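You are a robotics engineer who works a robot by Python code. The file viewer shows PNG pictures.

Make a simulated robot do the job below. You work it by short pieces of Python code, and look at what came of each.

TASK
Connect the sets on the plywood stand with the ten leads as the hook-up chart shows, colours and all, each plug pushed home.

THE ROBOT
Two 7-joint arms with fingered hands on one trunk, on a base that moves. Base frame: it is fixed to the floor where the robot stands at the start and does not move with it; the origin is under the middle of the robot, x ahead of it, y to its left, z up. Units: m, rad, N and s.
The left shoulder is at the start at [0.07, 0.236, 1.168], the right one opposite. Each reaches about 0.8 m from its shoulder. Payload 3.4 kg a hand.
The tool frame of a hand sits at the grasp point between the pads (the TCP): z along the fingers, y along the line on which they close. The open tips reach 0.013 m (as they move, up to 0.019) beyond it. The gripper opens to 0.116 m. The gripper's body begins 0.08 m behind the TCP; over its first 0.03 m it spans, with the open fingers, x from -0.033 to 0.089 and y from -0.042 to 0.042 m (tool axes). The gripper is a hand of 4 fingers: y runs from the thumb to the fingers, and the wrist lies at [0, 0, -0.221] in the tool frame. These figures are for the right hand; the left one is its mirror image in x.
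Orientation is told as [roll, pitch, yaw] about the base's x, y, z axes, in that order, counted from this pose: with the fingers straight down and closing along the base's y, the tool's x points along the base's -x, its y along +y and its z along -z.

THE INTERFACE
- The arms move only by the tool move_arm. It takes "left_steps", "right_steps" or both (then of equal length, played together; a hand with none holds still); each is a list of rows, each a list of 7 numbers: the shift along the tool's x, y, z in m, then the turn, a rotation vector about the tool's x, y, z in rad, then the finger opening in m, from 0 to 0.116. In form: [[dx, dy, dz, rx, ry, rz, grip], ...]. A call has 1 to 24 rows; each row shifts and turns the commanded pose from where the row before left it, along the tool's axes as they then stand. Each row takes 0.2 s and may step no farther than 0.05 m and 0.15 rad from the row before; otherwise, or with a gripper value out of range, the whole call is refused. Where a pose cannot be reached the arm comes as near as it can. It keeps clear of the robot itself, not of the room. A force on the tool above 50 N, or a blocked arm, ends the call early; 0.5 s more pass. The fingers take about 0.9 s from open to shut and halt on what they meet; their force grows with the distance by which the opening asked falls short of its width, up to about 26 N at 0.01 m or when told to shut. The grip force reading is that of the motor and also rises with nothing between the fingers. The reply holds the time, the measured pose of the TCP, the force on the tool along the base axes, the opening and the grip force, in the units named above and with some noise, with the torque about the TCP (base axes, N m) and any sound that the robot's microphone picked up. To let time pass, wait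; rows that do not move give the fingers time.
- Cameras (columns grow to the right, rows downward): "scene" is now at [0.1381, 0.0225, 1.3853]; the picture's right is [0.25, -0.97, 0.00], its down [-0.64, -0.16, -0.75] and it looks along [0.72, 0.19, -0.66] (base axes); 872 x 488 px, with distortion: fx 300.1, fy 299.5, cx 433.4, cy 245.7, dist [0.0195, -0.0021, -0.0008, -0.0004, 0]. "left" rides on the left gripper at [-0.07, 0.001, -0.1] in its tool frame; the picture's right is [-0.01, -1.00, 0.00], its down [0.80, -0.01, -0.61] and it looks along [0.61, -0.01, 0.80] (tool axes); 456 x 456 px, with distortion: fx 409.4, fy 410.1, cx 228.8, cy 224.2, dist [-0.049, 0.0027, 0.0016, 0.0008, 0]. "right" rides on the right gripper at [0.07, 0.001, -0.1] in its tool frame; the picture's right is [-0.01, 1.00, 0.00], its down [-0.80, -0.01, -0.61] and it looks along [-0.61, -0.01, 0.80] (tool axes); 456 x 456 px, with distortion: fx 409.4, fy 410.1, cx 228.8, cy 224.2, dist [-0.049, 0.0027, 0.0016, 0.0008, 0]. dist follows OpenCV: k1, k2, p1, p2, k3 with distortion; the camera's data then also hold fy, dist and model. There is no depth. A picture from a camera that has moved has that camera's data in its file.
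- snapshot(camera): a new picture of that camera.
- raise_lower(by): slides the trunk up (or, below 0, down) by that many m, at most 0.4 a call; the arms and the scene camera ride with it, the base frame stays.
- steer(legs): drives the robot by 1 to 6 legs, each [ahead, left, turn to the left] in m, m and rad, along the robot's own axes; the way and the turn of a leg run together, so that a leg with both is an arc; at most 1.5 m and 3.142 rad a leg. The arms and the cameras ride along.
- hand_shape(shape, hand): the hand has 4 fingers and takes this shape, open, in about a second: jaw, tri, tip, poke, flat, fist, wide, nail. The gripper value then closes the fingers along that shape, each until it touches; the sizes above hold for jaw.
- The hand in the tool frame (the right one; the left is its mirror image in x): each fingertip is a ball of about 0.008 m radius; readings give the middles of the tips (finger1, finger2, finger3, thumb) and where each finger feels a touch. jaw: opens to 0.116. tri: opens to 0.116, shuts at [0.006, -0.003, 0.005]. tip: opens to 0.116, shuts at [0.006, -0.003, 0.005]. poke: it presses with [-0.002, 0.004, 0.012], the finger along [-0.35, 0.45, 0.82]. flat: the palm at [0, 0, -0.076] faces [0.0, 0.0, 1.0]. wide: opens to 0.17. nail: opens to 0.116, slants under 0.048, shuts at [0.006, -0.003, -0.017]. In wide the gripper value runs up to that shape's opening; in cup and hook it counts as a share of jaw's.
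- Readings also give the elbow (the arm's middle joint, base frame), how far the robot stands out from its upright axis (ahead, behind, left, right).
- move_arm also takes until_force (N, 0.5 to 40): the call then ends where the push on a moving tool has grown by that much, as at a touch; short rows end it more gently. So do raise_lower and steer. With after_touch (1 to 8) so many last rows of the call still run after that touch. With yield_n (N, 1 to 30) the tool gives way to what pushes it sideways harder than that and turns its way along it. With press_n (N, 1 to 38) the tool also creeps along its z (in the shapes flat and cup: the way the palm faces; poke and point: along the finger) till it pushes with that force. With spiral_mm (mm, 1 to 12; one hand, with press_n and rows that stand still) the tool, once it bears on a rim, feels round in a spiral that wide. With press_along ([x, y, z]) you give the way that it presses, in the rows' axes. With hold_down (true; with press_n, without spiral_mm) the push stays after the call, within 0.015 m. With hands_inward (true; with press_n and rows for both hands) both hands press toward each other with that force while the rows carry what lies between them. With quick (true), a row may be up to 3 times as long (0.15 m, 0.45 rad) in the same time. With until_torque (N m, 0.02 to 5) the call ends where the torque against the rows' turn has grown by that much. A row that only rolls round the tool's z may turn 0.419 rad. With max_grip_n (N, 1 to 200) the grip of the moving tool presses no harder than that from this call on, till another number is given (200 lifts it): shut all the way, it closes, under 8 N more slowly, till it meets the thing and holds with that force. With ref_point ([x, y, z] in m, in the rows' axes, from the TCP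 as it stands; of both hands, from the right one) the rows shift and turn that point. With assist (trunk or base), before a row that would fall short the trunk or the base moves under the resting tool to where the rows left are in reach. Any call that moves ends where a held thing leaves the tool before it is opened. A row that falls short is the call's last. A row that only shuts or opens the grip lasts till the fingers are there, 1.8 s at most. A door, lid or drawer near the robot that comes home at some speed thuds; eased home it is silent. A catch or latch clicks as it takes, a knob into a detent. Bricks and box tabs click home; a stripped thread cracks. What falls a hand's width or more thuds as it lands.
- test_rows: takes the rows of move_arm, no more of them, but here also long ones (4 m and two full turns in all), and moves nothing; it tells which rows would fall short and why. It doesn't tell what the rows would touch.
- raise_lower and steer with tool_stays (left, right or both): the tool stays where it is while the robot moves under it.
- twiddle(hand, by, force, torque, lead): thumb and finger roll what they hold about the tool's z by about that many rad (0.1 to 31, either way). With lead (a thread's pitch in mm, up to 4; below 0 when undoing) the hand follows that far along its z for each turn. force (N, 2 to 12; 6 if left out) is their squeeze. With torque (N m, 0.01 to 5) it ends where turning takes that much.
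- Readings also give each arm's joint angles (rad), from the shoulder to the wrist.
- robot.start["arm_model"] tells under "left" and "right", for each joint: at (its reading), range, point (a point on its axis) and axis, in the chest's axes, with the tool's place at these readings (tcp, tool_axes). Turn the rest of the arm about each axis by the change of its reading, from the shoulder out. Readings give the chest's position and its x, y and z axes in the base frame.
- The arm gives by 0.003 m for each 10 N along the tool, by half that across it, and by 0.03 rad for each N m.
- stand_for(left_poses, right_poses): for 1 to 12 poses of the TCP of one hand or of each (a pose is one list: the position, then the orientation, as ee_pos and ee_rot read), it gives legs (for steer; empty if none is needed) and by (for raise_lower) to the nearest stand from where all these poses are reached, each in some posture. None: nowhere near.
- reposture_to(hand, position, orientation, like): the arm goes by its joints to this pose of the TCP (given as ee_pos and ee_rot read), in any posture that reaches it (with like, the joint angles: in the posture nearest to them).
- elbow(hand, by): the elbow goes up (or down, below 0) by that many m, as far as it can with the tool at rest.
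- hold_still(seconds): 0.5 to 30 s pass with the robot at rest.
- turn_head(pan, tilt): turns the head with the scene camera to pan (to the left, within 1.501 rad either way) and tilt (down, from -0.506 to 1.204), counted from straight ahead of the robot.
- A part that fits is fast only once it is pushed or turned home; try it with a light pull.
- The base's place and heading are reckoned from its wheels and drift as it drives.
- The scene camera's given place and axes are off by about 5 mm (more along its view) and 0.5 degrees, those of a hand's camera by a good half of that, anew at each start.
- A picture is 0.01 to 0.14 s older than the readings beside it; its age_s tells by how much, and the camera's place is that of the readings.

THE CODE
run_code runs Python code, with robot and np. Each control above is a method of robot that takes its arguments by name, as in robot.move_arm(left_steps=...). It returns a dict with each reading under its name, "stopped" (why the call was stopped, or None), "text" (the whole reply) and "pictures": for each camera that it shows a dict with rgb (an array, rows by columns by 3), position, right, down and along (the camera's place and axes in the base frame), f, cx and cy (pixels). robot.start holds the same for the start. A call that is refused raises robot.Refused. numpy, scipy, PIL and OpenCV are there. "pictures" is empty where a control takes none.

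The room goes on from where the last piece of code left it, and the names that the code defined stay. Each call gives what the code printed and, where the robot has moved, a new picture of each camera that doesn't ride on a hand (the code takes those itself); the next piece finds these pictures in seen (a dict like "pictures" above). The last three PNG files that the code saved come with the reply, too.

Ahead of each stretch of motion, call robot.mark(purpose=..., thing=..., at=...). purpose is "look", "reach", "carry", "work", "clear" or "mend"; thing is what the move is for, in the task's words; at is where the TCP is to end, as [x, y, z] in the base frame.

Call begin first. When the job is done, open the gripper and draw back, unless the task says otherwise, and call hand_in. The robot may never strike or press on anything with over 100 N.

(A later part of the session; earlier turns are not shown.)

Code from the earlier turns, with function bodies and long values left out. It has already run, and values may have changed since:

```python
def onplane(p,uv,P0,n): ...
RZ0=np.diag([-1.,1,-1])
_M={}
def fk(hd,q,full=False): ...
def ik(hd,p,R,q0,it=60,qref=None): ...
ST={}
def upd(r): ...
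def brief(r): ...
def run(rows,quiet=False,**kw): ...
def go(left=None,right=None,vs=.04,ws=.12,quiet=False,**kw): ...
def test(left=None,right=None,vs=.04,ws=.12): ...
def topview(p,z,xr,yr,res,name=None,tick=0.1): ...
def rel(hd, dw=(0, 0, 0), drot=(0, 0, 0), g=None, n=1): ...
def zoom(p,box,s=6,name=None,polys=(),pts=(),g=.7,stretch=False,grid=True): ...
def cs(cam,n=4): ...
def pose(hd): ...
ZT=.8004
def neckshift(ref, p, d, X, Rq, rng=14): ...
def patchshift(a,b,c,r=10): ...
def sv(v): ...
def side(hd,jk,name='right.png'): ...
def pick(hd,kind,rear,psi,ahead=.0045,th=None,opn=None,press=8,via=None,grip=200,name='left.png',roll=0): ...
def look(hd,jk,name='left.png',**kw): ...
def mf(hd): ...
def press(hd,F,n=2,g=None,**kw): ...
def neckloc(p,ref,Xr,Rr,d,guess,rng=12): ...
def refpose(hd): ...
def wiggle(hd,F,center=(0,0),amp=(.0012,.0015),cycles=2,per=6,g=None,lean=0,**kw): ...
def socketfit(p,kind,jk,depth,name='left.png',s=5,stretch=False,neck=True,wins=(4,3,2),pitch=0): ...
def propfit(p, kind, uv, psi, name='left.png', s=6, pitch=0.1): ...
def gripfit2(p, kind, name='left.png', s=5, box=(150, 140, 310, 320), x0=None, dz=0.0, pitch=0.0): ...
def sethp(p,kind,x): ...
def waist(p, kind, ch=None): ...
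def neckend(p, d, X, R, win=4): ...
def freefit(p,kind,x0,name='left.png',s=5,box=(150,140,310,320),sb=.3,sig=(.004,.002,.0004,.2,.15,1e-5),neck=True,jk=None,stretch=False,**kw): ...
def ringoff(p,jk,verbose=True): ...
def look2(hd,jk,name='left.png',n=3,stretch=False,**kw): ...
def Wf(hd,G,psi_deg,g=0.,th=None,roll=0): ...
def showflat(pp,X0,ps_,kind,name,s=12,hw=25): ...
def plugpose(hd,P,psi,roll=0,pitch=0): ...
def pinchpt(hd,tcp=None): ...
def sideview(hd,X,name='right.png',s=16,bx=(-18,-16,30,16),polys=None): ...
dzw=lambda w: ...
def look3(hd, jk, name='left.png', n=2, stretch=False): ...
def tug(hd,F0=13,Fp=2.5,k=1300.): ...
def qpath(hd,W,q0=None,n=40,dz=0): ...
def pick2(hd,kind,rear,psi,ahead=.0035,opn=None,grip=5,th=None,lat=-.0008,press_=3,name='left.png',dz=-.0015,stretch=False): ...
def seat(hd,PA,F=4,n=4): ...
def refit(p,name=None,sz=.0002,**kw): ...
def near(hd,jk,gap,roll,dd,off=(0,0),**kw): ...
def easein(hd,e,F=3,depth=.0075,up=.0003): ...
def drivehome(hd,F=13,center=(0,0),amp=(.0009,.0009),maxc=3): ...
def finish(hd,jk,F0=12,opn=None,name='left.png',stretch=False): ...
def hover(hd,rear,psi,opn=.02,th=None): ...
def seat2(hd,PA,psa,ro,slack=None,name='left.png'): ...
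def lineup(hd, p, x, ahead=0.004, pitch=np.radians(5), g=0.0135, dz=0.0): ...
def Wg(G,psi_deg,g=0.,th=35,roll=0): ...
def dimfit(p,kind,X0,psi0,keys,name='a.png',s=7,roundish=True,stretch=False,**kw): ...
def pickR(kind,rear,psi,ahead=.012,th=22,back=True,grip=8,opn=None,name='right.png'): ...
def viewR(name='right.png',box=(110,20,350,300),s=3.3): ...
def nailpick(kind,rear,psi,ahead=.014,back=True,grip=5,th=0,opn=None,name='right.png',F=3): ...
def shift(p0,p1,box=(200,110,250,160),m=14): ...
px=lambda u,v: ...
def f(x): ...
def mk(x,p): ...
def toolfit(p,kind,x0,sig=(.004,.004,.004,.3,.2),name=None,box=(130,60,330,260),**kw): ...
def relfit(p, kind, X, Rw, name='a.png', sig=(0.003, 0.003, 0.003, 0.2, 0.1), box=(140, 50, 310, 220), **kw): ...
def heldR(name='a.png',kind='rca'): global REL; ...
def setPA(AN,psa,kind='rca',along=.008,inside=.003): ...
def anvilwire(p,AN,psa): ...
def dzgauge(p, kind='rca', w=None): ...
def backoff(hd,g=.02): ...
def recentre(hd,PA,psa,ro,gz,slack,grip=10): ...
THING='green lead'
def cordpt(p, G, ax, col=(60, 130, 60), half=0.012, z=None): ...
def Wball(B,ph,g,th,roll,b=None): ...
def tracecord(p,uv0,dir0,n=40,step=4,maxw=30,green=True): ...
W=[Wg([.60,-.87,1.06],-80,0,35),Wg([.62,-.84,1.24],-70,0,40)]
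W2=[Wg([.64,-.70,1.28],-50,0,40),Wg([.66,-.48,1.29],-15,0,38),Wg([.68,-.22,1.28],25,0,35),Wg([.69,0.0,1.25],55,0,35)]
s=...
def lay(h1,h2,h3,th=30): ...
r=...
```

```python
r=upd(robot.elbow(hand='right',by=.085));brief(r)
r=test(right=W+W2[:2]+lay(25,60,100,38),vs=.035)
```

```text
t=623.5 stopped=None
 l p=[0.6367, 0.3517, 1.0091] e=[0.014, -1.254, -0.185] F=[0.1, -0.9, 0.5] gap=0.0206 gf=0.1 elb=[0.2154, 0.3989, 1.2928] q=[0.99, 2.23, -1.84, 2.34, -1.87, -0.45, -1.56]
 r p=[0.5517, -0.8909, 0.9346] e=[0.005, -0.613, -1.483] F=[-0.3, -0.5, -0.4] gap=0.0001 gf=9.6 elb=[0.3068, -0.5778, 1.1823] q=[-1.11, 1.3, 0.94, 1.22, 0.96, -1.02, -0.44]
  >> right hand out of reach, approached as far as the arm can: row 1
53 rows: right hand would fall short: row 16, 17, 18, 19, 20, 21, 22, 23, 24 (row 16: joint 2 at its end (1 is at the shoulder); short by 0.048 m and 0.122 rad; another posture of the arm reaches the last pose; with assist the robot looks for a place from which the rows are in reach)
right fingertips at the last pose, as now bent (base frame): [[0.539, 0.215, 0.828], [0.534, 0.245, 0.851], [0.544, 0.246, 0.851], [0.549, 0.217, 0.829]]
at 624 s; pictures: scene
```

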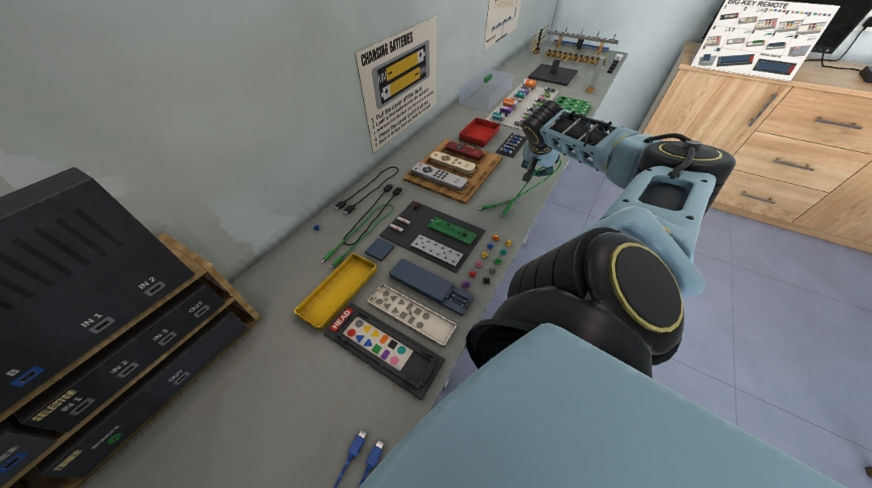

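```python
T_,R_,_=Wg([.61,-.87,1.06],-70,0,36)
def eul(R):
    from scipy.spatial.transform import Rotation as Rot
    return Rot.from_matrix(R@RZ0.T).as_euler('xyz').tolist()
print(eul(pose('right')[1]),ST['right_ee_rot'],eul(R_))
robot.mark(purpose='carry',thing=THING,at=T_.tolist())
r=upd(robot.reposture_to(hand='right',position=T_.tolist(),orientation=eul(R_),like=[.74,1.74,-.95,1.1,1.4,-.95,-.9]));brief(r)
p=viewR('right.png',(60,0,400,330),2.2)
s=cs('scene',4);zoom(s,(420,60,620,260),4,'b.png',stretch=True)
W=[Wg([.62,-.84,1.24],-65,0,40)]
r=test(right=W+W2[:2]+lay(25,60,100,38),vs=.035)
```

```text
[0.004747741241944992, -0.6154026363884811, -1.484330641328944] [0.005, -0.613, -1.483] [-1.1102230246251565e-16, -0.6283185307179583, -1.2217304763960306]
Traceback (most recent call last):
  File "code244", line 7, in <module>
    r=upd(robot.reposture_to(hand='right',position=T_.tolist(),orientation=eul(R_),like=[.74,1.74,-.95,1.1,1.4,-.95,-.9]));brief(r)
          ~~~~~~~~~~~~~~~~~~^^^^^^^^^^^^^^^^^^^^^^^^^^^^^^^^^^^^^^^^^^^^^^^^^^^^^^^^^^^^^^^^^^^^^^^^^^^^^^^^^^^^^^^^^^^^^
Refused: it found no way there; nothing moved
at 624 s; pictures: scene
```

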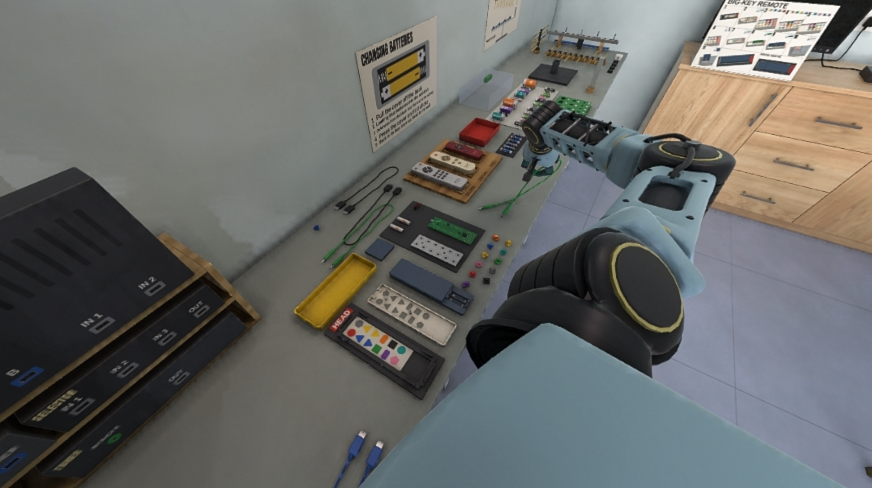

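```python
from scipy.spatial.transform import Rotation as Rot
print(np.round(_M['right'][5],2).tolist())
c=np.array(ST['chest position']);A=np.array(ST['chest axes']).T;q0=np.array(ST['right_joint angles'])
def ikw(Wp,like,hd='right'):
    c=np.array(ST['chest position']);A=np.array(ST['chest axes']).T
    q,e=ik(hd,A.T@(Wp[0]-c),A.T@Wp[1],like,qref=np.array(like));return q,e
def jline(qa,qb,hd='right'):
    c=np.array(ST['chest position']);A=np.array(ST['chest axes']).T
    for u in np.linspace(0,1,6):
        p_,R_,ps,_=fk(hd,qa+(qb-qa)*u,True);print('  ',np.round(c+A@p_,3),'tilt %.0f'%np.degrees(np.arccos(-(A@R_)[2,2])),np.round(c+A@ps[3],2))
like=[.74,1.74,-.95,1.1,1.4,-.95,-.9]
for Wp in(Wg([.61,-.87,1.06],-70,0,36),Wg([.62,-.84,1.24],-65,0,40)):
    q,e=ikw(Wp,like);print(np.round(q,2),e);jline(q0,q)
```

```text
[[-1.15, 2.97], [-0.4, 2.57], [-2.57, 2.57], [0.03, 2.51], [-2.86, 2.86], [-2.01, 2.01], [-3.0, 3.0]]
[ 0.75  1.82 -0.9   1.23  1.34 -1.04 -0.74] 4.44228481534891e-05
   [ 0.549 -0.893  0.935] tilt 35 [ 0.3  -0.58  1.18]
   [ 0.631 -0.847  0.93 ] tilt 32 [ 0.34 -0.58  1.18]
   [ 0.683 -0.824  0.96 ] tilt 32 [ 0.36 -0.58  1.2 ]
   [ 0.698 -0.827  1.006] tilt 34 [ 0.37 -0.58  1.23]
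   [ 0.674 -0.851  1.051] tilt 36 [ 0.36 -0.58  1.25]
   [ 0.616 -0.882  1.074] tilt 36 [ 0.32 -0.58  1.27]
[ 0.39  2.05 -0.33  1.19  1.54 -1.25 -0.92] 6.105193666023744e-06
   [ 0.549 -0.893  0.935] tilt 35 [ 0.3  -0.58  1.18]
   [ 0.644 -0.848  0.96 ] tilt 32 [ 0.35 -0.59  1.19]
   [ 0.703 -0.82   1.02 ] tilt 33 [ 0.37 -0.58  1.22]
   [ 0.721 -0.815  1.1  ] tilt 35 [ 0.38 -0.58  1.27]
   [ 0.695 -0.827  1.184] tilt 38 [ 0.36 -0.57  1.31]
   [ 0.626 -0.85   1.255] tilt 40 [ 0.32 -0.56  1.34]
at 624 s; pictures: none, as the robot has not moved
```

```python
W=[Wg([.60,-.87,1.06],-80,0,35),Wg([.62,-.84,1.25],-70,0,40)]
r=test(right=W)
if 'every row' in r['text']:
    robot.mark(purpose='carry',thing=THING,at=W[-1][0].tolist())
    r=go(right=W,vs=.03,ws=.1);p=viewR('right.png',(60,0,400,330),2.2)
    s=cs('scene',4);zoom(s,(420,20,620,260),4,'b.png',stretch=True)
    q0=np.array(ST['right_joint angles'])
    for Wp,like in((Wg([.66,-.48,1.29],-15,0,38),[1.3,1.3,-1.0,1.9,1.4,-1.4,-1.]),(Wg([.69,-.1,1.28],40,0,38),[1.5,.5,-1.07,1.97,1.35,-1.44,-1.05])):
        q,e=ikw(Wp,like);print(np.round(q,2),e);jline(q0,q)
```

```text
10 rows: every row is in reach
right fingertips at the last pose, as now bent (base frame): [[0.627, -0.839, 1.247], [0.636, -0.867, 1.271], [0.626, -0.87, 1.271], [0.616, -0.843, 1.248]]
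t=626.8 stopped=None
 l p=[0.6379, 0.3509, 1.0082] e=[0.014, -1.254, -0.186] F=[0.2, -0.5, -0.4] gap=0.0206 gf=0.0 elb=[0.2142, 0.3935, 1.296] q=[0.99, 2.23, -1.83, 2.34, -1.87, -0.45, -1.56]
 r p=[0.6261, -0.8502, 1.2638] e=[-0.006, -0.692, -1.219] F=[-0.3, 0.4, -0.5] gap=0.0001 gf=10.1 elb=[0.3751, -0.5786, 1.2519] q=[-0.5, 1.63, 1.22, 1.14, 0.82, -1.69, -1.01]
  >> right joints allow a turn about the tool's z of: [4.014, -1.92]
[ 1.67  1.43 -0.71  2.02  1.5  -1.98 -0.84] 8.341327142208345e-05
   [ 0.622 -0.85   1.265] tilt 40 [ 0.37 -0.58  1.25]
   [ 0.645 -0.796  1.274] tilt 39 [ 0.36 -0.58  1.24]
   [ 0.67  -0.728  1.279] tilt 38 [ 0.36 -0.58  1.23]
   [ 0.688 -0.647  1.288] tilt 38 [ 0.37 -0.58  1.23]
   [ 0.69  -0.561  1.299] tilt 38 [ 0.38 -0.58  1.23]
   [ 0.672 -0.482  1.305] tilt 38 [ 0.4  -0.58  1.25]
[ 1.77  0.51 -0.93  1.91  1.54 -1.72 -0.84] 4.719594048394346e-05
   [ 0.622 -0.85   1.265] tilt 40 [ 0.37 -0.58  1.25]
   [ 0.648 -0.807  1.177] tilt 31 [ 0.36 -0.58  1.19]
   [ 0.748 -0.677  1.133] tilt 32 [ 0.4  -0.57  1.14]
   [ 0.831 -0.472  1.183] tilt 41 [ 0.48 -0.53  1.14]
   [ 0.808 -0.25   1.272] tilt 45 [ 0.55 -0.48  1.19]
   [ 0.699 -0.091  1.295] tilt 38 [ 0.58 -0.42  1.29]
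at 628 s; pictures: scene, right.png, b.png
```

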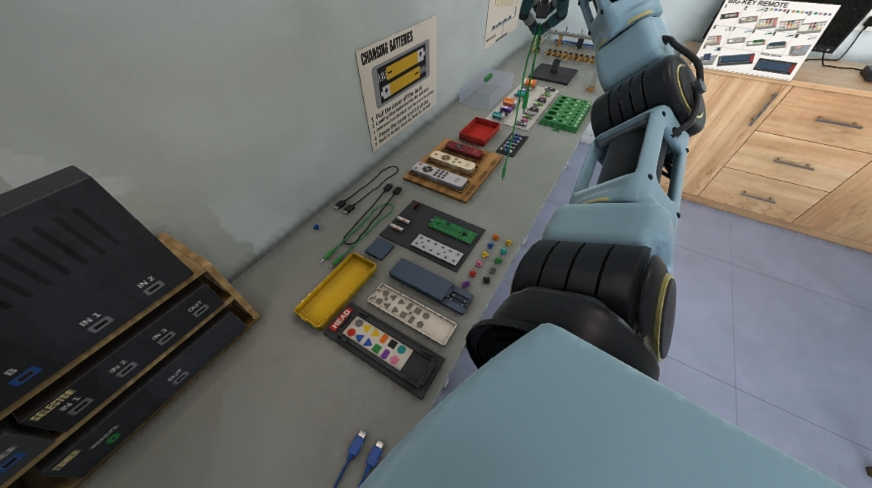

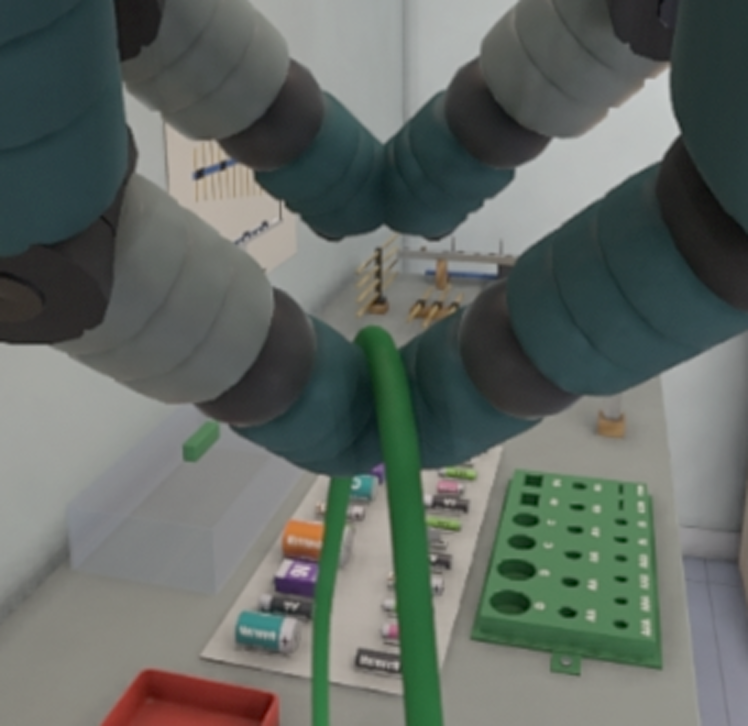

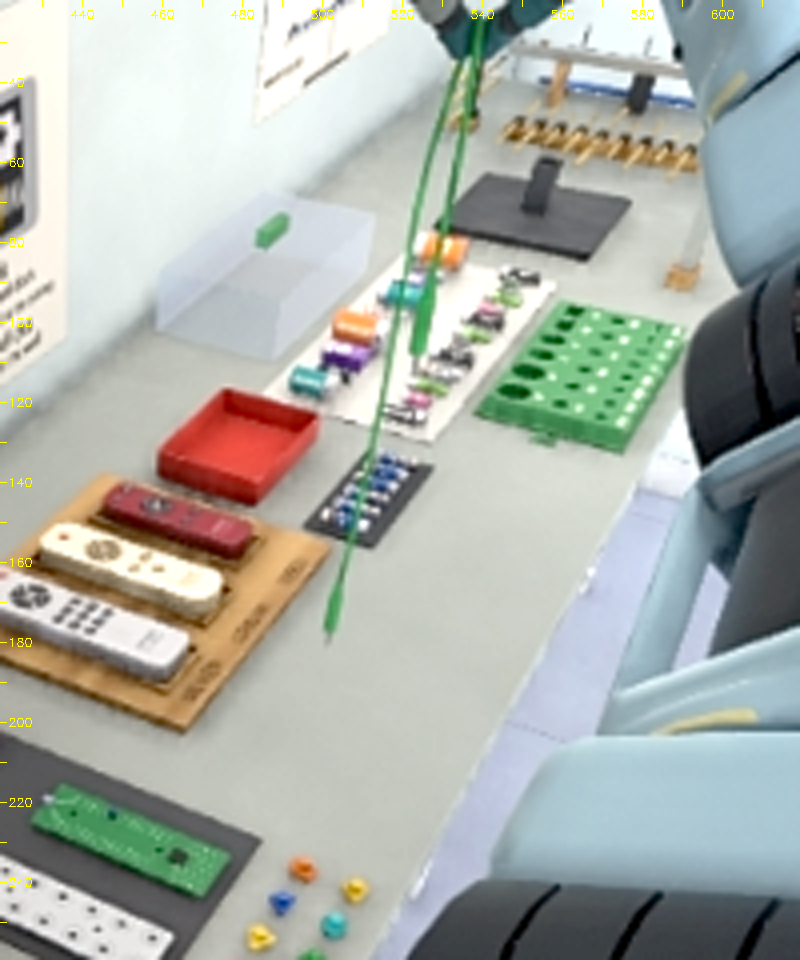

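```python
for uv in((501,180),(523,113)): print(onplane(s,uv,[.625,-.85,0],[.35,-.93,0]))
Wp=Wg([.66,-.50,1.29],-20,0,44);q,e=ikw(Wp,[1.4,1.4,-.8,1.9,1.4,-1.6,-.9]);print(np.round(q,2));jline(q0,q)
robot.mark(purpose='carry',thing=THING,at=Wp[0].tolist())
try:
    r=upd(robot.reposture_to(hand='right',position=Wp[0].tolist(),orientation=eul(Wp[1]),like=q.tolist()));brief(r)
except robot.Refused as ex: print('refused',ex)
s=cs('scene',2)
r=test(right=lay(25,60,100,38),vs=.035)
```

```text
[ 0.6347 -0.8464  0.8772]
[ 0.6174 -0.8529  1.0798]
[ 1.57  1.54 -0.63  2.1   1.44 -1.88 -0.81]
   [ 0.622 -0.85   1.265] tilt 40 [ 0.37 -0.58  1.25]
   [ 0.65  -0.794  1.288] tilt 41 [ 0.36 -0.58  1.25]
   [ 0.672 -0.729  1.302] tilt 42 [ 0.36 -0.58  1.25]
   [ 0.685 -0.654  1.31 ] tilt 43 [ 0.36 -0.58  1.24]
   [ 0.685 -0.577  1.312] tilt 44 [ 0.36 -0.58  1.24]
   [ 0.671 -0.503  1.306] tilt 44 [ 0.37 -0.58  1.24]
t=631.7 stopped=None
 l p=[0.6376, 0.3521, 1.0083] e=[0.01, -1.254, -0.182] F=[0.5, 0.0, 0.7] gap=0.0206 gf=0.1 elb=[0.2142, 0.3935, 1.296] q=[0.99, 2.23, -1.83, 2.34, -1.87, -0.45, -1.56]
 r p=[0.6705, -0.502, 1.3069] e=[-0.004, -0.77, -0.351] F=[-0.8, -0.4, -0.6] gap=0.0001 gf=9.7 elb=[0.2618, -0.5406, 1.3382] q=[0.78, 2.14, -0.12, 2.1, 1.82, -1.35, -0.84]
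33 rows: right hand would fall short: row 10, 11, 12, 13, 14, 15, 16, 17, 18, 19, 20, 21, 22, 23, 24 (row 10: joint 2 at its end (1 is at the shoulder); short by 0.021 m and 0.052 rad; another posture of the arm reaches the last pose; with assist the robot looks for a place from which the rows are in reach)
right fingertips at the last pose, as now bent (base frame): [[0.544, 0.216, 0.831], [0.539, 0.245, 0.855], [0.549, 0.247, 0.855], [0.554, 0.218, 0.833]]
at 633 s; pictures: scene
```

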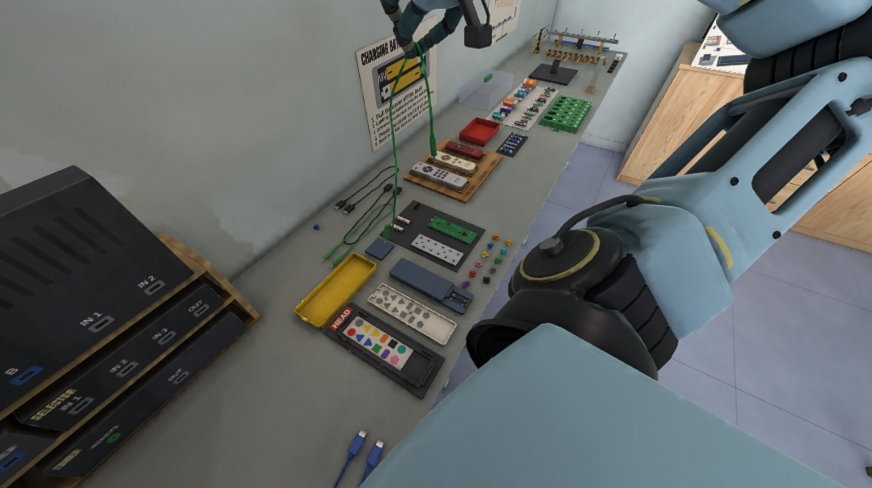

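```python
q0=np.array(ST['right_joint angles'])
for Wp,like in((Wg([.72,-.01,1.25],60,0,38),[1.6,.4,-1.07,1.9,1.35,-1.44,-1.05]),(Wg([.70,-.2,1.28],30,0,40),[1.6,1.0,-.9,1.9,1.5,-1.6,-1.05])):
    q,e=ikw(Wp,like);print(np.round(q,2),e);jline(q0,q)
for hs in((10,50,100),(40,80,100)):
    r=test(right=[Wg([.74,-.3,1.27],hs[0],0,40)]+lay(*hs,38)[1:],vs=.035)
```

```text
[ 1.69  0.29 -1.    1.66  1.52 -1.54 -1.22] 6.101353171055157e-05
   [ 0.666 -0.503  1.308] tilt 44 [ 0.26 -0.54  1.34]
   [ 0.712 -0.48   1.276] tilt 44 [ 0.32 -0.58  1.27]
   [ 0.764 -0.403  1.256] tilt 46 [ 0.41 -0.58  1.22]
   [ 0.795 -0.28   1.257] tilt 48 [ 0.5  -0.53  1.2 ]
   [ 0.783 -0.136  1.267] tilt 45 [ 0.57 -0.46  1.22]
   [0.725 0.001 1.265] tilt 38 [ 0.61 -0.36  1.27]
[ 1.75  0.83 -0.88  2.04  1.6  -1.72 -0.86] 3.8330275407250534e-05
   [ 0.666 -0.503  1.308] tilt 44 [ 0.26 -0.54  1.34]
   [ 0.683 -0.484  1.282] tilt 43 [ 0.29 -0.57  1.28]
   [ 0.708 -0.435  1.268] tilt 43 [ 0.35 -0.58  1.24]
   [ 0.726 -0.362  1.27 ] tilt 43 [ 0.42 -0.57  1.23]
   [ 0.728 -0.277  1.282] tilt 42 [ 0.48 -0.54  1.24]
   [ 0.71  -0.193  1.295] tilt 40 [ 0.54 -0.49  1.27]
34 rows: right hand would fall short: row 10, 11, 12, 13, 14, 15, 16, 17, 18, 19, 20, 21, 22, 23, 24 (row 10: joint 2 at its end (1 is at the shoulder); short by 0.024 m and 0.052 rad; another posture of the arm reaches the last pose; with assist the robot looks for a place from which the rows are in reach)
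right fingertips at the last pose, as now bent (base frame): [[0.542, 0.216, 0.829], [0.537, 0.245, 0.853], [0.547, 0.247, 0.853], [0.552, 0.218, 0.83]]
36 rows: right hand would fall short: row 12, 13, 14, 15, 16, 17, 18, 19, 20, 21, 22, 23, 24 (row 12: joint 2 at its end (1 is at the shoulder); short by 0.051 m and 0.105 rad; another posture of the arm reaches the last pose; with assist the robot looks for a place from which the rows are in reach)
right fingertips at the last pose, as now bent (base frame): [[0.541, 0.216, 0.829], [0.537, 0.245, 0.853], [0.547, 0.247, 0.853], [0.552, 0.218, 0.831]]
at 636 s; pictures: scene
```

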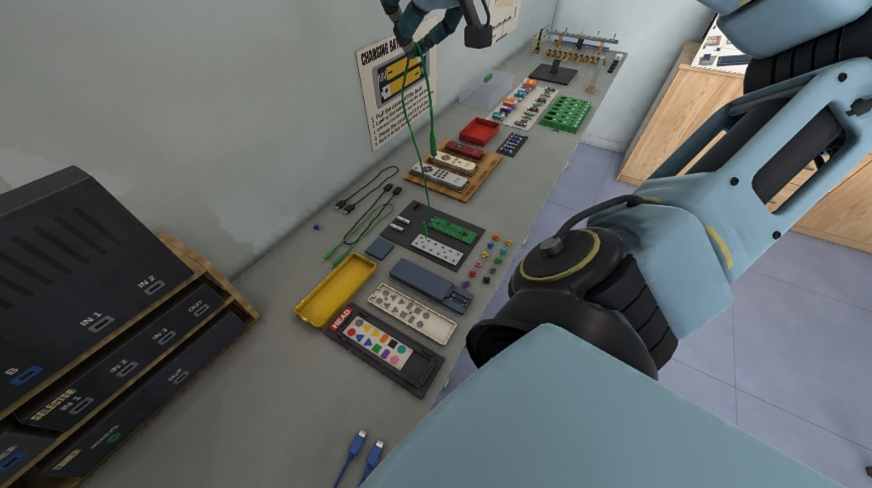

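```python
Wp=Wg([.70,-.15,1.28],40,0,40);q,e=ikw(Wp,[1.65,.7,-1.0,2.0,1.5,-1.6,-1.0]);print(np.round(q,2))
robot.mark(purpose='carry',thing=THING,at=Wp[0].tolist())
r=upd(robot.reposture_to(hand='right',position=Wp[0].tolist(),orientation=eul(Wp[1]),like=q.tolist()));brief(r)
r=upd(robot.turn_head(pan=.3,tilt=.95))
r=test(right=lay(25,60,100,38)[1:],vs=.035)
```

```text
[ 1.75  0.7  -0.9   1.98  1.61 -1.66 -0.95]
Traceback (most recent call last):
  File "code250", line 3, in <module>
    r=upd(robot.reposture_to(hand='right',position=Wp[0].tolist(),orientation=eul(Wp[1]),like=q.tolist()));brief(r)
          ~~~~~~~~~~~~~~~~~~^^^^^^^^^^^^^^^^^^^^^^^^^^^^^^^^^^^^^^^^^^^^^^^^^^^^^^^^^^^^^^^^^^^^^^^^^^^^^
Refused: it found no way there; nothing moved
at 637 s; pictures: scene
```

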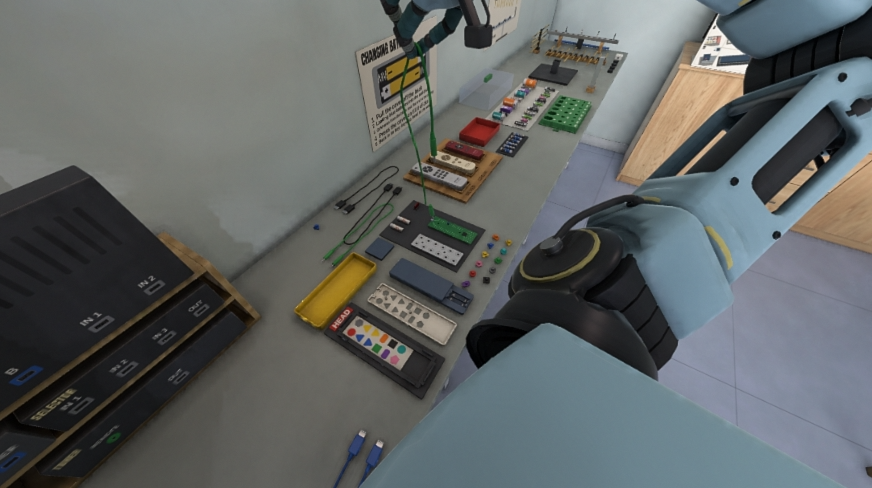

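```python
r=upd(robot.elbow(hand='right',by=-.10));brief(r)
r=test(right=lay(25,60,100,38),vs=.035)
```

```text
t=641.2 stopped=None
 l p=[0.6378, 0.3519, 1.0081] e=[0.011, -1.253, -0.185] F=[0.4, 0.5, -0.3] gap=0.0206 gf=0.1 elb=[0.2139, 0.3945, 1.2955] q=[0.99, 2.22, -1.84, 2.33, -1.87, -0.45, -1.57]
 r p=[0.6703, -0.5017, 1.3061] e=[-0.003, -0.77, -0.351] F=[0.7, -0.4, -0.1] gap=0.0001 gf=9.7 elb=[0.3616, -0.5849, 1.247] q=[0.75, 1.58, 0.18, 2.11, 1.46, -1.86, -0.81]
33 rows: right hand would fall short: row 10, 11, 12, 13, 14, 15, 16, 17, 18, 19, 20, 21, 22, 23, 24 (row 10: joint 2 at its end (1 is at the shoulder); short by 0.02 m and 0.052 rad; another posture of the arm reaches the last pose; with assist the robot looks for a place from which the rows are in reach)
right fingertips at the last pose, as now bent (base frame): [[0.541, 0.216, 0.829], [0.537, 0.245, 0.853], [0.547, 0.247, 0.853], [0.551, 0.218, 0.831]]
at 642 s; pictures: scene
```

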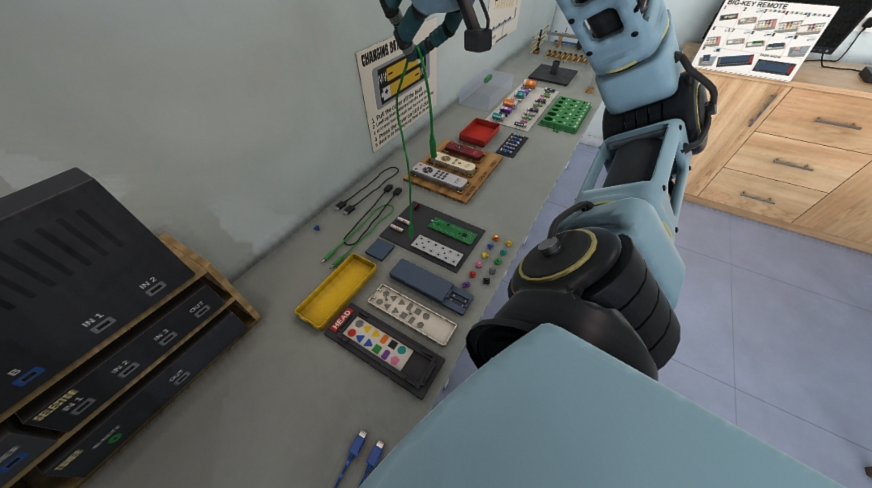

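```python
qpath('right',lay(25,60,100,38))
for W_ in ([Wg([.76,-.40,1.26],-10,0,35),Wg([.78,-.2,1.25],30,0,32),Wg([.74,0.02,1.23],70,0,32)],
           [Wg([.70,-.35,1.25],30,0,35),Wg([.72,-.2,1.25],60,0,35),Wg([.73,0.02,1.22],90,0,40)],
           [Wg([.72,-.35,1.24],0,0,55),Wg([.74,-.2,1.24],30,0,60),Wg([.73,0.02,1.22],60,0,60)],
           [Wg([.72,-.35,1.24],0,0,20),Wg([.72,-.2,1.24],30,0,15),Wg([.72,0.02,1.22],60,0,15)]):
    r=test(right=W_+lay(25,60,100,38)[2:],vs=.035)
```

```text
[ 0.67 -0.5   1.31] [ 0.73  1.64  0.16  2.1   1.5  -1.79 -0.8 ] 0.0000 [ 0.35 -0.58  1.26]
[ 0.68 -0.37  1.3 ] [ 0.35  2.    0.46  2.18  1.93 -1.39 -0.84] 0.0000 [ 0.32 -0.55  1.35]
[ 0.69 -0.21  1.29] [-0.04  2.32  0.78  2.1   2.24 -1.06 -1.03] 0.0000 [ 0.37 -0.5   1.42]
[ 0.72 -0.05  1.28] [-0.84  2.57  1.49  1.82  1.94 -1.13 -1.05] 0.0080 [ 0.53 -0.43  1.38]
[0.73 0.08 1.22] [-0.81  2.57  1.24  1.73  2.03 -0.71 -1.27] 0.1892 [ 0.53 -0.44  1.38]
[0.66 0.17 1.09] [-1.15  2.57  1.3   2.1   2.03 -0.54 -1.88] 0.1626 [ 0.57 -0.44  1.31]
[0.61 0.11 0.97] [-1.15  2.57  1.04  2.24  1.88 -0.37 -1.9 ] 0.1387 [ 0.57 -0.44  1.31]
[0.55 0.2  0.86] [-1.15  2.57  1.08  2.41  1.44 -0.46 -1.41] 0.2692 [ 0.57 -0.44  1.31]
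[0.55 0.23 0.84] [-1.15  2.57  1.08  2.42  1.41 -0.46 -1.37] 0.2952 [ 0.57 -0.44  1.31]
34 rows: every row is in reach
right fingertips at the last pose, as now bent (base frame): [[0.541, 0.216, 0.829], [0.537, 0.246, 0.852], [0.547, 0.247, 0.852], [0.551, 0.218, 0.83]]
35 rows: every row is in reach
right fingertips at the last pose, as now bent (base frame): [[0.541, 0.216, 0.829], [0.537, 0.246, 0.853], [0.547, 0.248, 0.853], [0.551, 0.218, 0.83]]
33 rows: every row is in reach
right fingertips at the last pose, as now bent (base frame): [[0.541, 0.216, 0.829], [0.537, 0.246, 0.853], [0.547, 0.247, 0.853], [0.551, 0.218, 0.831]]
34 rows: right hand would fall short: row 9, 10, 11, 12, 13, 14, 15, 16, 17, 18, 19, 20, 21, 22, 23, 24 (row 9: joint 2 at its end (1 is at the shoulder); short by 0.048 m and 0.105 rad; another posture of the arm reaches the last pose; with assist the robot looks for a place from which the rows are in reach)
right fingertips at the last pose, as now bent (base frame): [[0.541, 0.216, 0.829], [0.537, 0.246, 0.852], [0.547, 0.247, 0.852], [0.551, 0.218, 0.83]]
at 643 s; pictures: scene
```

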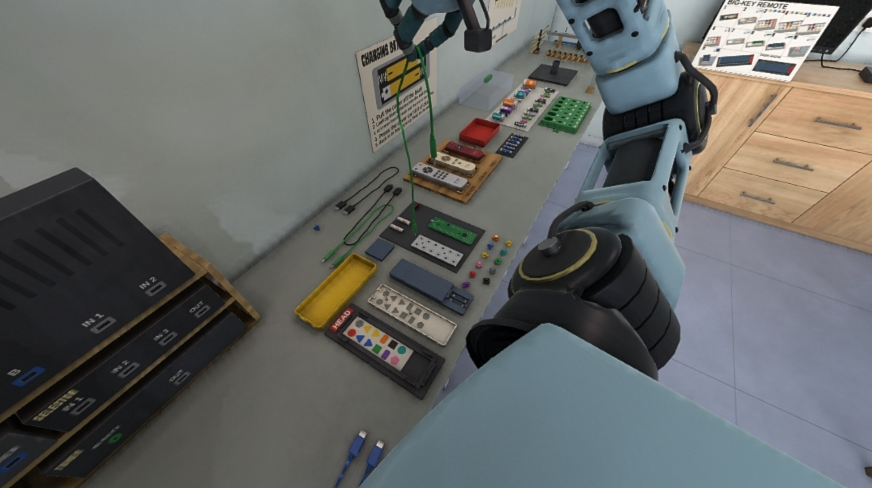

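```python
W=[Wg([.70,-.35,1.26],30,0,35),Wg([.72,-.2,1.25],60,0,35),Wg([.725,0.0,1.20],90,0,40)]
r=test(right=W+lay(25,60,100,38)[2:],vs=.03)
if 'every row' in r['text']:
    robot.mark(purpose='carry',thing=THING,at=W[-1][0].tolist())
    r=go(right=W,vs=.03,ws=.12)
    r=upd(robot.turn_head(pan=.3,tilt=.95))
    s=cs('scene',2);topview(s,ZT,(.38,.92),(-.3,.56),.001,'b.png')
```

```text
40 rows: every row is in reach
right fingertips at the last pose, as now bent (base frame): [[0.541, 0.216, 0.829], [0.537, 0.245, 0.852], [0.547, 0.247, 0.852], [0.551, 0.218, 0.83]]
t=647.8 stopped=None
 l p=[0.638, 0.3525, 1.0079] e=[0.009, -1.253, -0.184] F=[0.3, -0.3, 0.0] gap=0.0206 gf=0.1 elb=[0.2139, 0.3945, 1.2955] q=[0.99, 2.23, -1.84, 2.34, -1.87, -0.45, -1.57]
 r p=[0.722, -0.0367, 1.2303] e=[0.009, -0.675, 1.444] F=[0.5, -0.6, -0.9] gap=0.0001 gf=9.4 elb=[0.5652, -0.4335, 1.3295] q=[-1.12, 2.56, 1.59, 1.7, 2.18, -1.13, -1.87]
  >> right hand out of reach, approached as far as the arm can: row 19 (row 19: joint 1, 2 at its end (1 is at the shoulder); short by 0.005 m and 0.017 rad) | right joints allow a turn about the tool's z of: [4.887, -1.047]
at 650 s; pictures: scene, b.png
```

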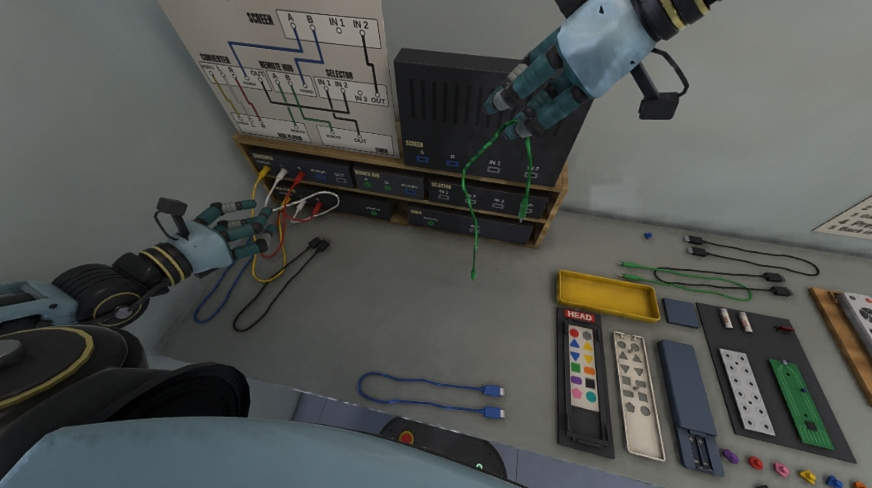

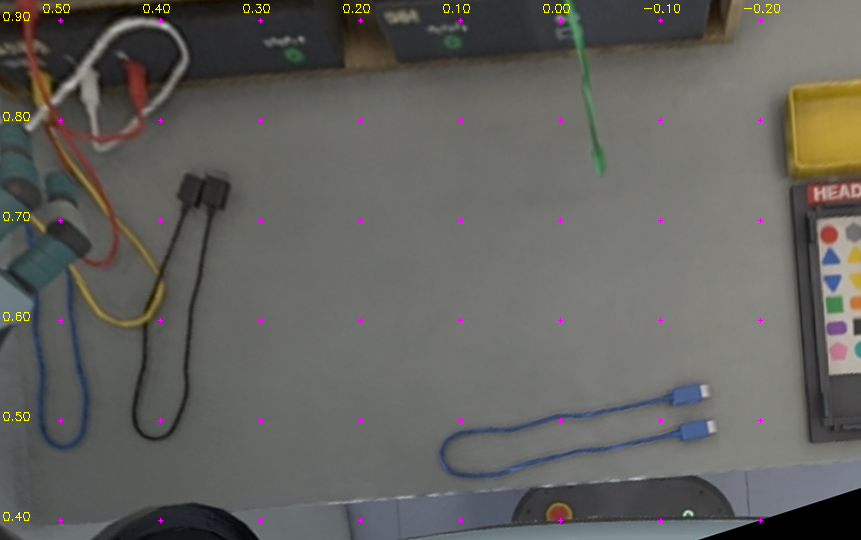

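```python
W=[Wg([.71,-.20,1.25],70,0,42),Wg([.69,-.33,1.26],50,0,48)]
qpath('right',W)
r=test(right=W,vs=.03)
robot.mark(purpose='mend',thing=THING,at=W[-1][0].tolist())
r=go(right=W,vs=.03,ws=.12)
# elbow circle at this pose
q0=np.array(ST['right_joint angles']);c=np.array(ST['chest position']);A=np.array(ST['chest axes']).T;_,_,ps,_=fk('right',q0,True);print(np.round(c+ps@A.T,3))
```

```text
[ 0.72 -0.03  1.23] [-1.12  2.57  1.57  1.68  2.2  -1.12 -1.89] 0.0025 [ 0.56 -0.43  1.33]
[ 0.72 -0.16  1.26] [-1.03  2.17  1.59  1.87  2.22 -1.22 -1.85] 0.0000 [ 0.49 -0.52  1.31]
[ 0.7  -0.3   1.28] [-0.94  1.69  1.62  2.04  2.14 -1.31 -1.76] 0.0000 [ 0.39 -0.58  1.26]
[ 0.7  -0.32  1.28] [-0.93  1.63  1.62  2.05  2.13 -1.33 -1.75] 0.0000 [ 0.38 -0.58  1.25]
11 rows: every row is in reach
right fingertips at the last pose, as now bent (base frame): [[0.685, -0.326, 1.26], [0.702, -0.307, 1.289], [0.71, -0.314, 1.289], [0.693, -0.333, 1.262]]
t=654.3 stopped=None
 l p=[0.6368, 0.3518, 1.007] e=[0.011, -1.252, -0.184] F=[0.2, -0.4, -0.5] gap=0.0206 gf=0.1 elb=[0.2139, 0.3945, 1.2955] q=[0.99, 2.22, -1.84, 2.33, -1.87, -0.45, -1.57]
 r p=[0.6938, -0.3233, 1.2789] e=[0.001, -0.845, 0.868] F=[0.0, -0.1, 0.1] gap=0.0001 gf=10.5 elb=[0.3755, -0.5805, 1.2512] q=[-0.65, 1.62, 1.35, 2.05, 2.15, -1.32, -1.76]
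  >> right joints allow a turn about the tool's z of: [4.712, -1.222]
[[ 0.34  -0.243  1.222]
 [ 0.341 -0.31   1.222]
 [ 0.344 -0.392  1.225]
 [ 0.372 -0.581  1.251]
 [ 0.447 -0.556  1.314]
 [ 0.584 -0.451  1.428]
 [ 0.61  -0.42   1.391]]
at 654 s; pictures: scene
```

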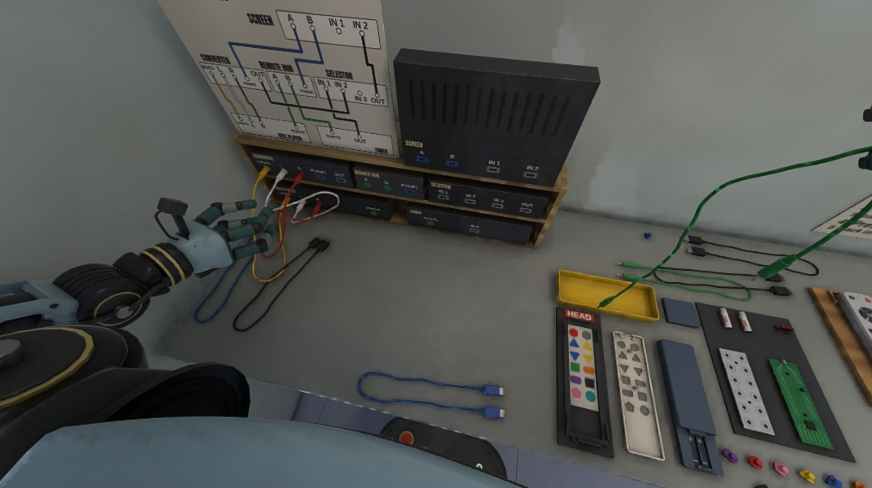

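```python
done_=False
for Wp,like in((Wg([.71,-.20,1.26],65,0,48),[1.6,.85,-1.0,1.95,1.9,-1.5,-1.5]),(Wg([.70,-.27,1.26],55,0,48),[1.4,1.1,-.7,2.0,1.9,-1.55,-1.5]),(Wg([.69,-.32,1.26],50,0,48),[1.2,1.25,-.5,2.05,1.9,-1.55,-1.55])):
    q,e=ikw(Wp,like);print(np.round(q,2),e);jline(q0,q)
    try:
        robot.mark(purpose='mend',thing=THING,at=Wp[0].tolist())
        r=upd(robot.reposture_to(hand='right',position=Wp[0].tolist(),orientation=eul(Wp[1]),like=q.tolist()));brief(r);done_=True;break
    except robot.Refused as ex: print('refused',ex)
if done_: qpath('right',[Wg([.725,0.0,1.20],90,0,45)]+lay(25,60,100,42)[2:])
```

```text
[ 1.55  1.04 -0.86  1.98  1.95 -1.37 -1.64] 4.359073088265141e-05
   [ 0.69  -0.324  1.281] tilt 49 [ 0.37 -0.58  1.25]
   [ 0.696 -0.357  1.277] tilt 52 [ 0.36 -0.58  1.22]
   [ 0.706 -0.354  1.27 ] tilt 57 [ 0.38 -0.58  1.19]
   [ 0.716 -0.314  1.27 ] tilt 59 [ 0.41 -0.57  1.18]
   [ 0.719 -0.251  1.275] tilt 56 [ 0.46 -0.55  1.19]
   [ 0.713 -0.191  1.277] tilt 48 [ 0.5  -0.53  1.24]
refused it found no way there; nothing moved
[ 1.36  1.22 -0.61  2.05  1.94 -1.43 -1.6 ] 4.596392119435406e-05
   [ 0.69  -0.324  1.281] tilt 49 [ 0.37 -0.58  1.25]
   [ 0.692 -0.35   1.278] tilt 50 [ 0.36 -0.58  1.23]
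   [ 0.695 -0.354  1.273] tilt 52 [ 0.37 -0.58  1.21]
   [ 0.701 -0.336  1.271] tilt 53 [ 0.39 -0.58  1.2 ]
   [ 0.705 -0.301  1.273] tilt 52 [ 0.42 -0.57  1.2 ]
   [ 0.705 -0.261  1.277] tilt 48 [ 0.45 -0.56  1.22]
t=658.1 stopped=None
 l p=[0.637, 0.352, 1.0069] e=[0.009, -1.252, -0.184] F=[0.0, -1.0, -0.4] gap=0.0206 gf=0.1 elb=[0.2139, 0.3945, 1.2955] q=[1.0, 2.22, -1.84, 2.33, -1.87, -0.45, -1.57]
 r p=[0.705, -0.2611, 1.2768] e=[-0.005, -0.834, 0.965] F=[0.7, 0.0, 0.5] gap=0.0001 gf=9.5 elb=[0.3995, -0.5701, 1.2907] q=[-0.56, 1.79, 1.19, 2.06, 2.2, -1.17, -1.75]
[ 0.71 -0.26  1.28] [-0.57  1.81  1.18  2.05  2.21 -1.16 -1.76] 0.0001 [ 0.4  -0.57  1.29]
[ 0.72 -0.12  1.26] [-0.77  2.25  1.24  1.9   2.39 -0.93 -1.93] 0.0000 [ 0.48 -0.5   1.35]
[0.72 0.02 1.21] [-1.15  2.57  1.5   1.74  2.29 -0.9  -2.07] 0.0306 [ 0.57 -0.43  1.32]
[0.68 0.15 1.12] [-1.15  2.57  1.32  2.04  2.16 -0.53 -2.01] 0.1391 [ 0.57 -0.43  1.32]
[0.62 0.12 1.  ] [-1.15  2.57  1.08  2.2   2.02 -0.36 -2.02] 0.1290 [ 0.57 -0.44  1.31]
[0.57 0.16 0.88] [-1.15  2.57  1.06  2.35  1.62 -0.41 -1.6 ] 0.2200 [ 0.57 -0.44  1.31]
[0.55 0.23 0.85] [-1.15  2.57  1.06  2.41  1.43 -0.41 -1.41] 0.2906 [ 0.57 -0.44  1.31]
at 658 s; pictures: scene
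```

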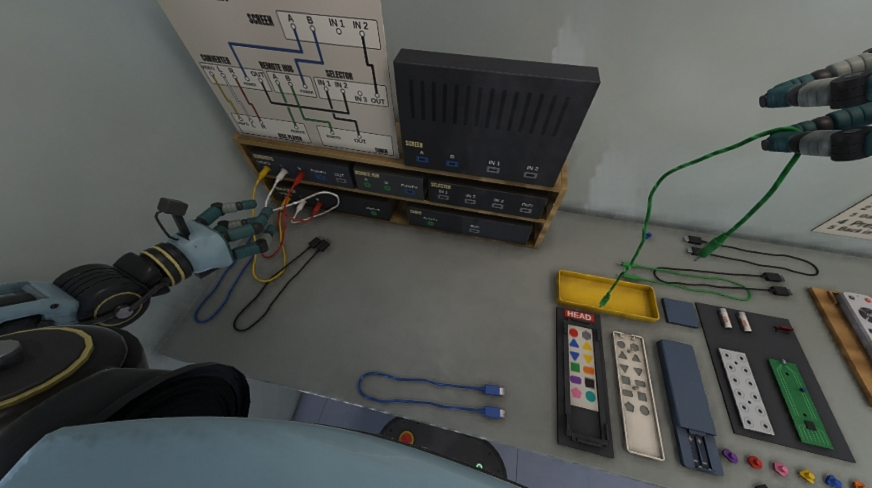

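```python
Wb=[Wg([.675,-.385,1.25],55,0,58)]
Wf_=[Wg([.70,-.30,1.235],65,0,64),Wg([.72,-.15,1.225],80,0,64),Wg([.725,0.0,1.20],90,0,58)]
qpath('right',Wb+Wf_+lay(25,60,100,42)[2:])
r=test(right=Wb+Wf_,vs=.03)
```

```text
[ 0.71 -0.26  1.28] [-0.57  1.81  1.18  2.05  2.21 -1.16 -1.76] 0.0001 [ 0.4  -0.57  1.29]
[ 0.68 -0.38  1.27] [-0.53  1.39  1.2   2.    2.24 -1.37 -2.06] 0.0000 [ 0.34 -0.58  1.2 ]
[ 0.71 -0.26  1.25] [-0.61  1.64  1.    2.06  2.49 -0.97 -2.3 ] 0.0000 [ 0.38 -0.58  1.25]
[ 0.72 -0.13  1.24] [-0.81  2.1   1.06  1.96  2.78 -0.74 -2.51] 0.0000 [ 0.47 -0.53  1.32]
[0.72 0.   1.22] [-0.96  2.57  1.18  1.74  2.82 -0.67 -2.5 ] 0.0000 [ 0.55 -0.44  1.35]
[0.7  0.12 1.15] [-1.15  2.57  1.34  1.97  2.28 -0.53 -2.11] 0.1012 [ 0.57 -0.43  1.32]
[0.65 0.16 1.05] [-1.15  2.57  1.21  2.14  2.09 -0.43 -2.02] 0.1549 [ 0.57 -0.43  1.31]
[0.6  0.12 0.95] [-1.15  2.57  0.97  2.26  1.88 -0.27 -1.94] 0.1437 [ 0.57 -0.44  1.31]
[0.55 0.21 0.86] [-1.15  2.57  1.04  2.39  1.54 -0.38 -1.53] 0.2696 [ 0.57 -0.44  1.31]
[0.55 0.23 0.85] [-1.15  2.57  1.04  2.4   1.5  -0.38 -1.49] 0.2918 [ 0.57 -0.44  1.31]
25 rows: every row is in reach
right fingertips at the last pose, as now bent (base frame): [[0.717, 0.001, 1.2], [0.718, 0.021, 1.232], [0.728, 0.021, 1.232], [0.727, 0.001, 1.201]]
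at 661 s; pictures: scene
```

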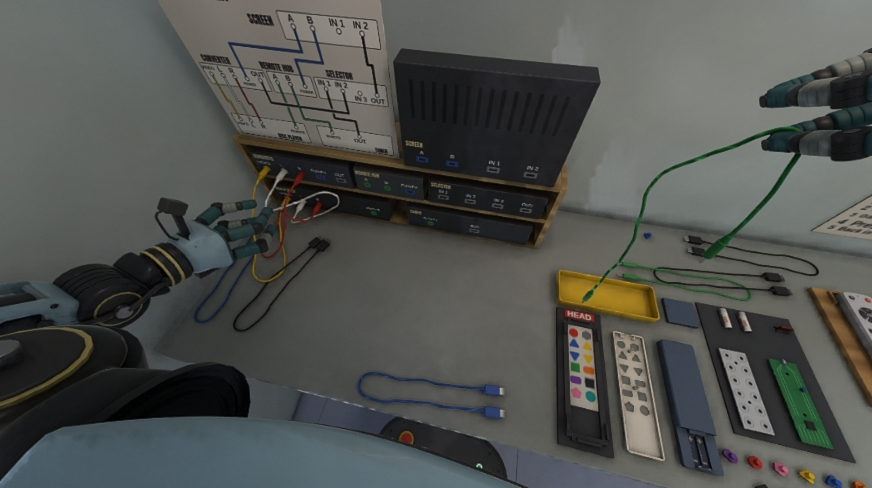

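```python
robot.mark(purpose='mend',thing=THING,at=Wb[-1][0].tolist())
r=go(right=Wb,vs=.025,ws=.1,quiet=True);print(r['right_joint angles'],r['right_elbow'])
if r['right_joint angles'][1]<1.55:
    r=upd(robot.elbow(hand='right',by=-.11));print(r['right_joint angles'],r['right_elbow'],r['stopped'])
qpath('right',Wf_+lay(25,60,100,42)[2:]);r=test(right=Wf_,vs=.03)
```

```text
[-0.482, 1.36, 1.18, 2.018, 2.234, -1.386, -2.04] [0.3397, -0.5822, 1.1895]
[0.702, 0.764, 0.503, 2.019, 1.745, -2.007, -1.765] [0.4849, -0.5084, 1.0957] None
[ 0.68 -0.38  1.27] [ 0.71  0.77  0.48  2.01  1.73 -2.   -1.77] 0.0001 [ 0.48 -0.51  1.1 ]
[ 0.71 -0.25  1.25] [ 0.73  0.54  0.18  2.06  1.65 -1.8  -1.85] 0.0000 [ 0.52 -0.45  1.07]
[ 0.72 -0.09  1.24] [ 0.92  0.29 -0.25  1.92  1.5  -1.66 -1.88] 0.0000 [ 0.57 -0.38  1.08]
[0.72 0.06 1.2 ] [ 1.07  0.01 -0.6   1.63  1.32 -1.56 -1.96] 0.0000 [ 0.59 -0.3   1.11]
[0.66 0.17 1.09] [ 1.05 -0.22 -0.91  1.4   1.16 -1.45 -2.  ] 0.0000 [ 0.58 -0.23  1.11]
[0.61 0.11 0.97] [ 0.72  0.07 -1.07  1.76  1.04 -1.33 -2.01] 0.0000 [ 0.53 -0.3   1.03]
[0.55 0.2  0.86] [ 0.58 -0.17 -1.28  1.39  0.83 -1.05 -2.05] 0.0000 [ 0.49 -0.24  1.  ]
[0.55 0.23 0.85] [ 0.57 -0.26 -1.31  1.26  0.82 -0.99 -2.07] 0.0000 [ 0.49 -0.21  1.01]
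15 rows: every row is in reach
right fingertips at the last pose, as now bent (base frame): [[0.716, 0.001, 1.197], [0.717, 0.021, 1.229], [0.727, 0.021, 1.229], [0.726, 0.0, 1.198]]
at 665 s; pictures: scene
```

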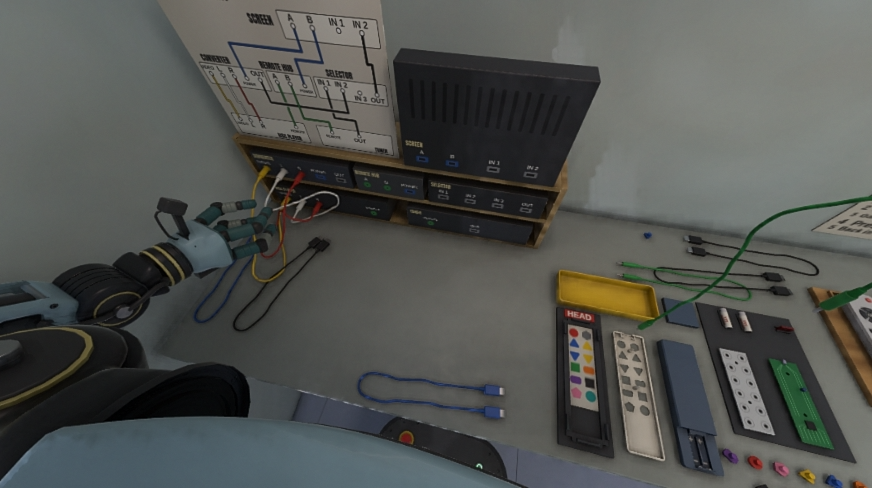

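```python
W=[Wg([.70,-.28,1.24],65,0,56),Wg([.725,-.12,1.225],80,0,52),Wg([.735,0.0,1.185],90,0,48),Wg([.70,.07,1.13],95,0,45),Wg([.655,.15,1.04],100,0,42)]
r=test(right=W,vs=.027)
if 'every row' in r['text']:
    robot.mark(purpose='carry',thing=THING,at=Wg([.55,.215,.83],105,0,40)[0].tolist())
    r=go(right=W,vs=.027,ws=.1)
    s=cs('scene',3);topview(s,ZT,(.38,.92),(-.3,.56),.001,'b.png');p=viewR('right.png',(0,0,456,330),2)
```

```text
25 rows: every row is in reach
right fingertips at the last pose, as now bent (base frame): [[0.647, 0.149, 1.036], [0.643, 0.177, 1.062], [0.653, 0.179, 1.062], [0.656, 0.151, 1.038]]
t=672.3 stopped=None
 l p=[0.6368, 0.3537, 1.0082] e=[0.008, -1.252, -0.181] F=[-0.5, -0.2, 0.5] gap=0.0206 gf=0.1 elb=[0.2107, 0.3969, 1.2926] q=[1.0, 2.23, -1.84, 2.34, -1.87, -0.45, -1.57]
 r p=[0.6519, 0.1632, 1.0542] e=[0.003, -0.738, 1.747] F=[-0.7, -0.6, -0.2] gap=0.0001 gf=10.3 elb=[0.5907, -0.2549, 1.1116] q=[1.1, -0.09, -1.09, 1.49, 1.28, -1.3, -1.94]
  >> right joints allow a turn about the tool's z of: [3.142, -1.047]
at 673 s; pictures: scene, b.png, right.png
```

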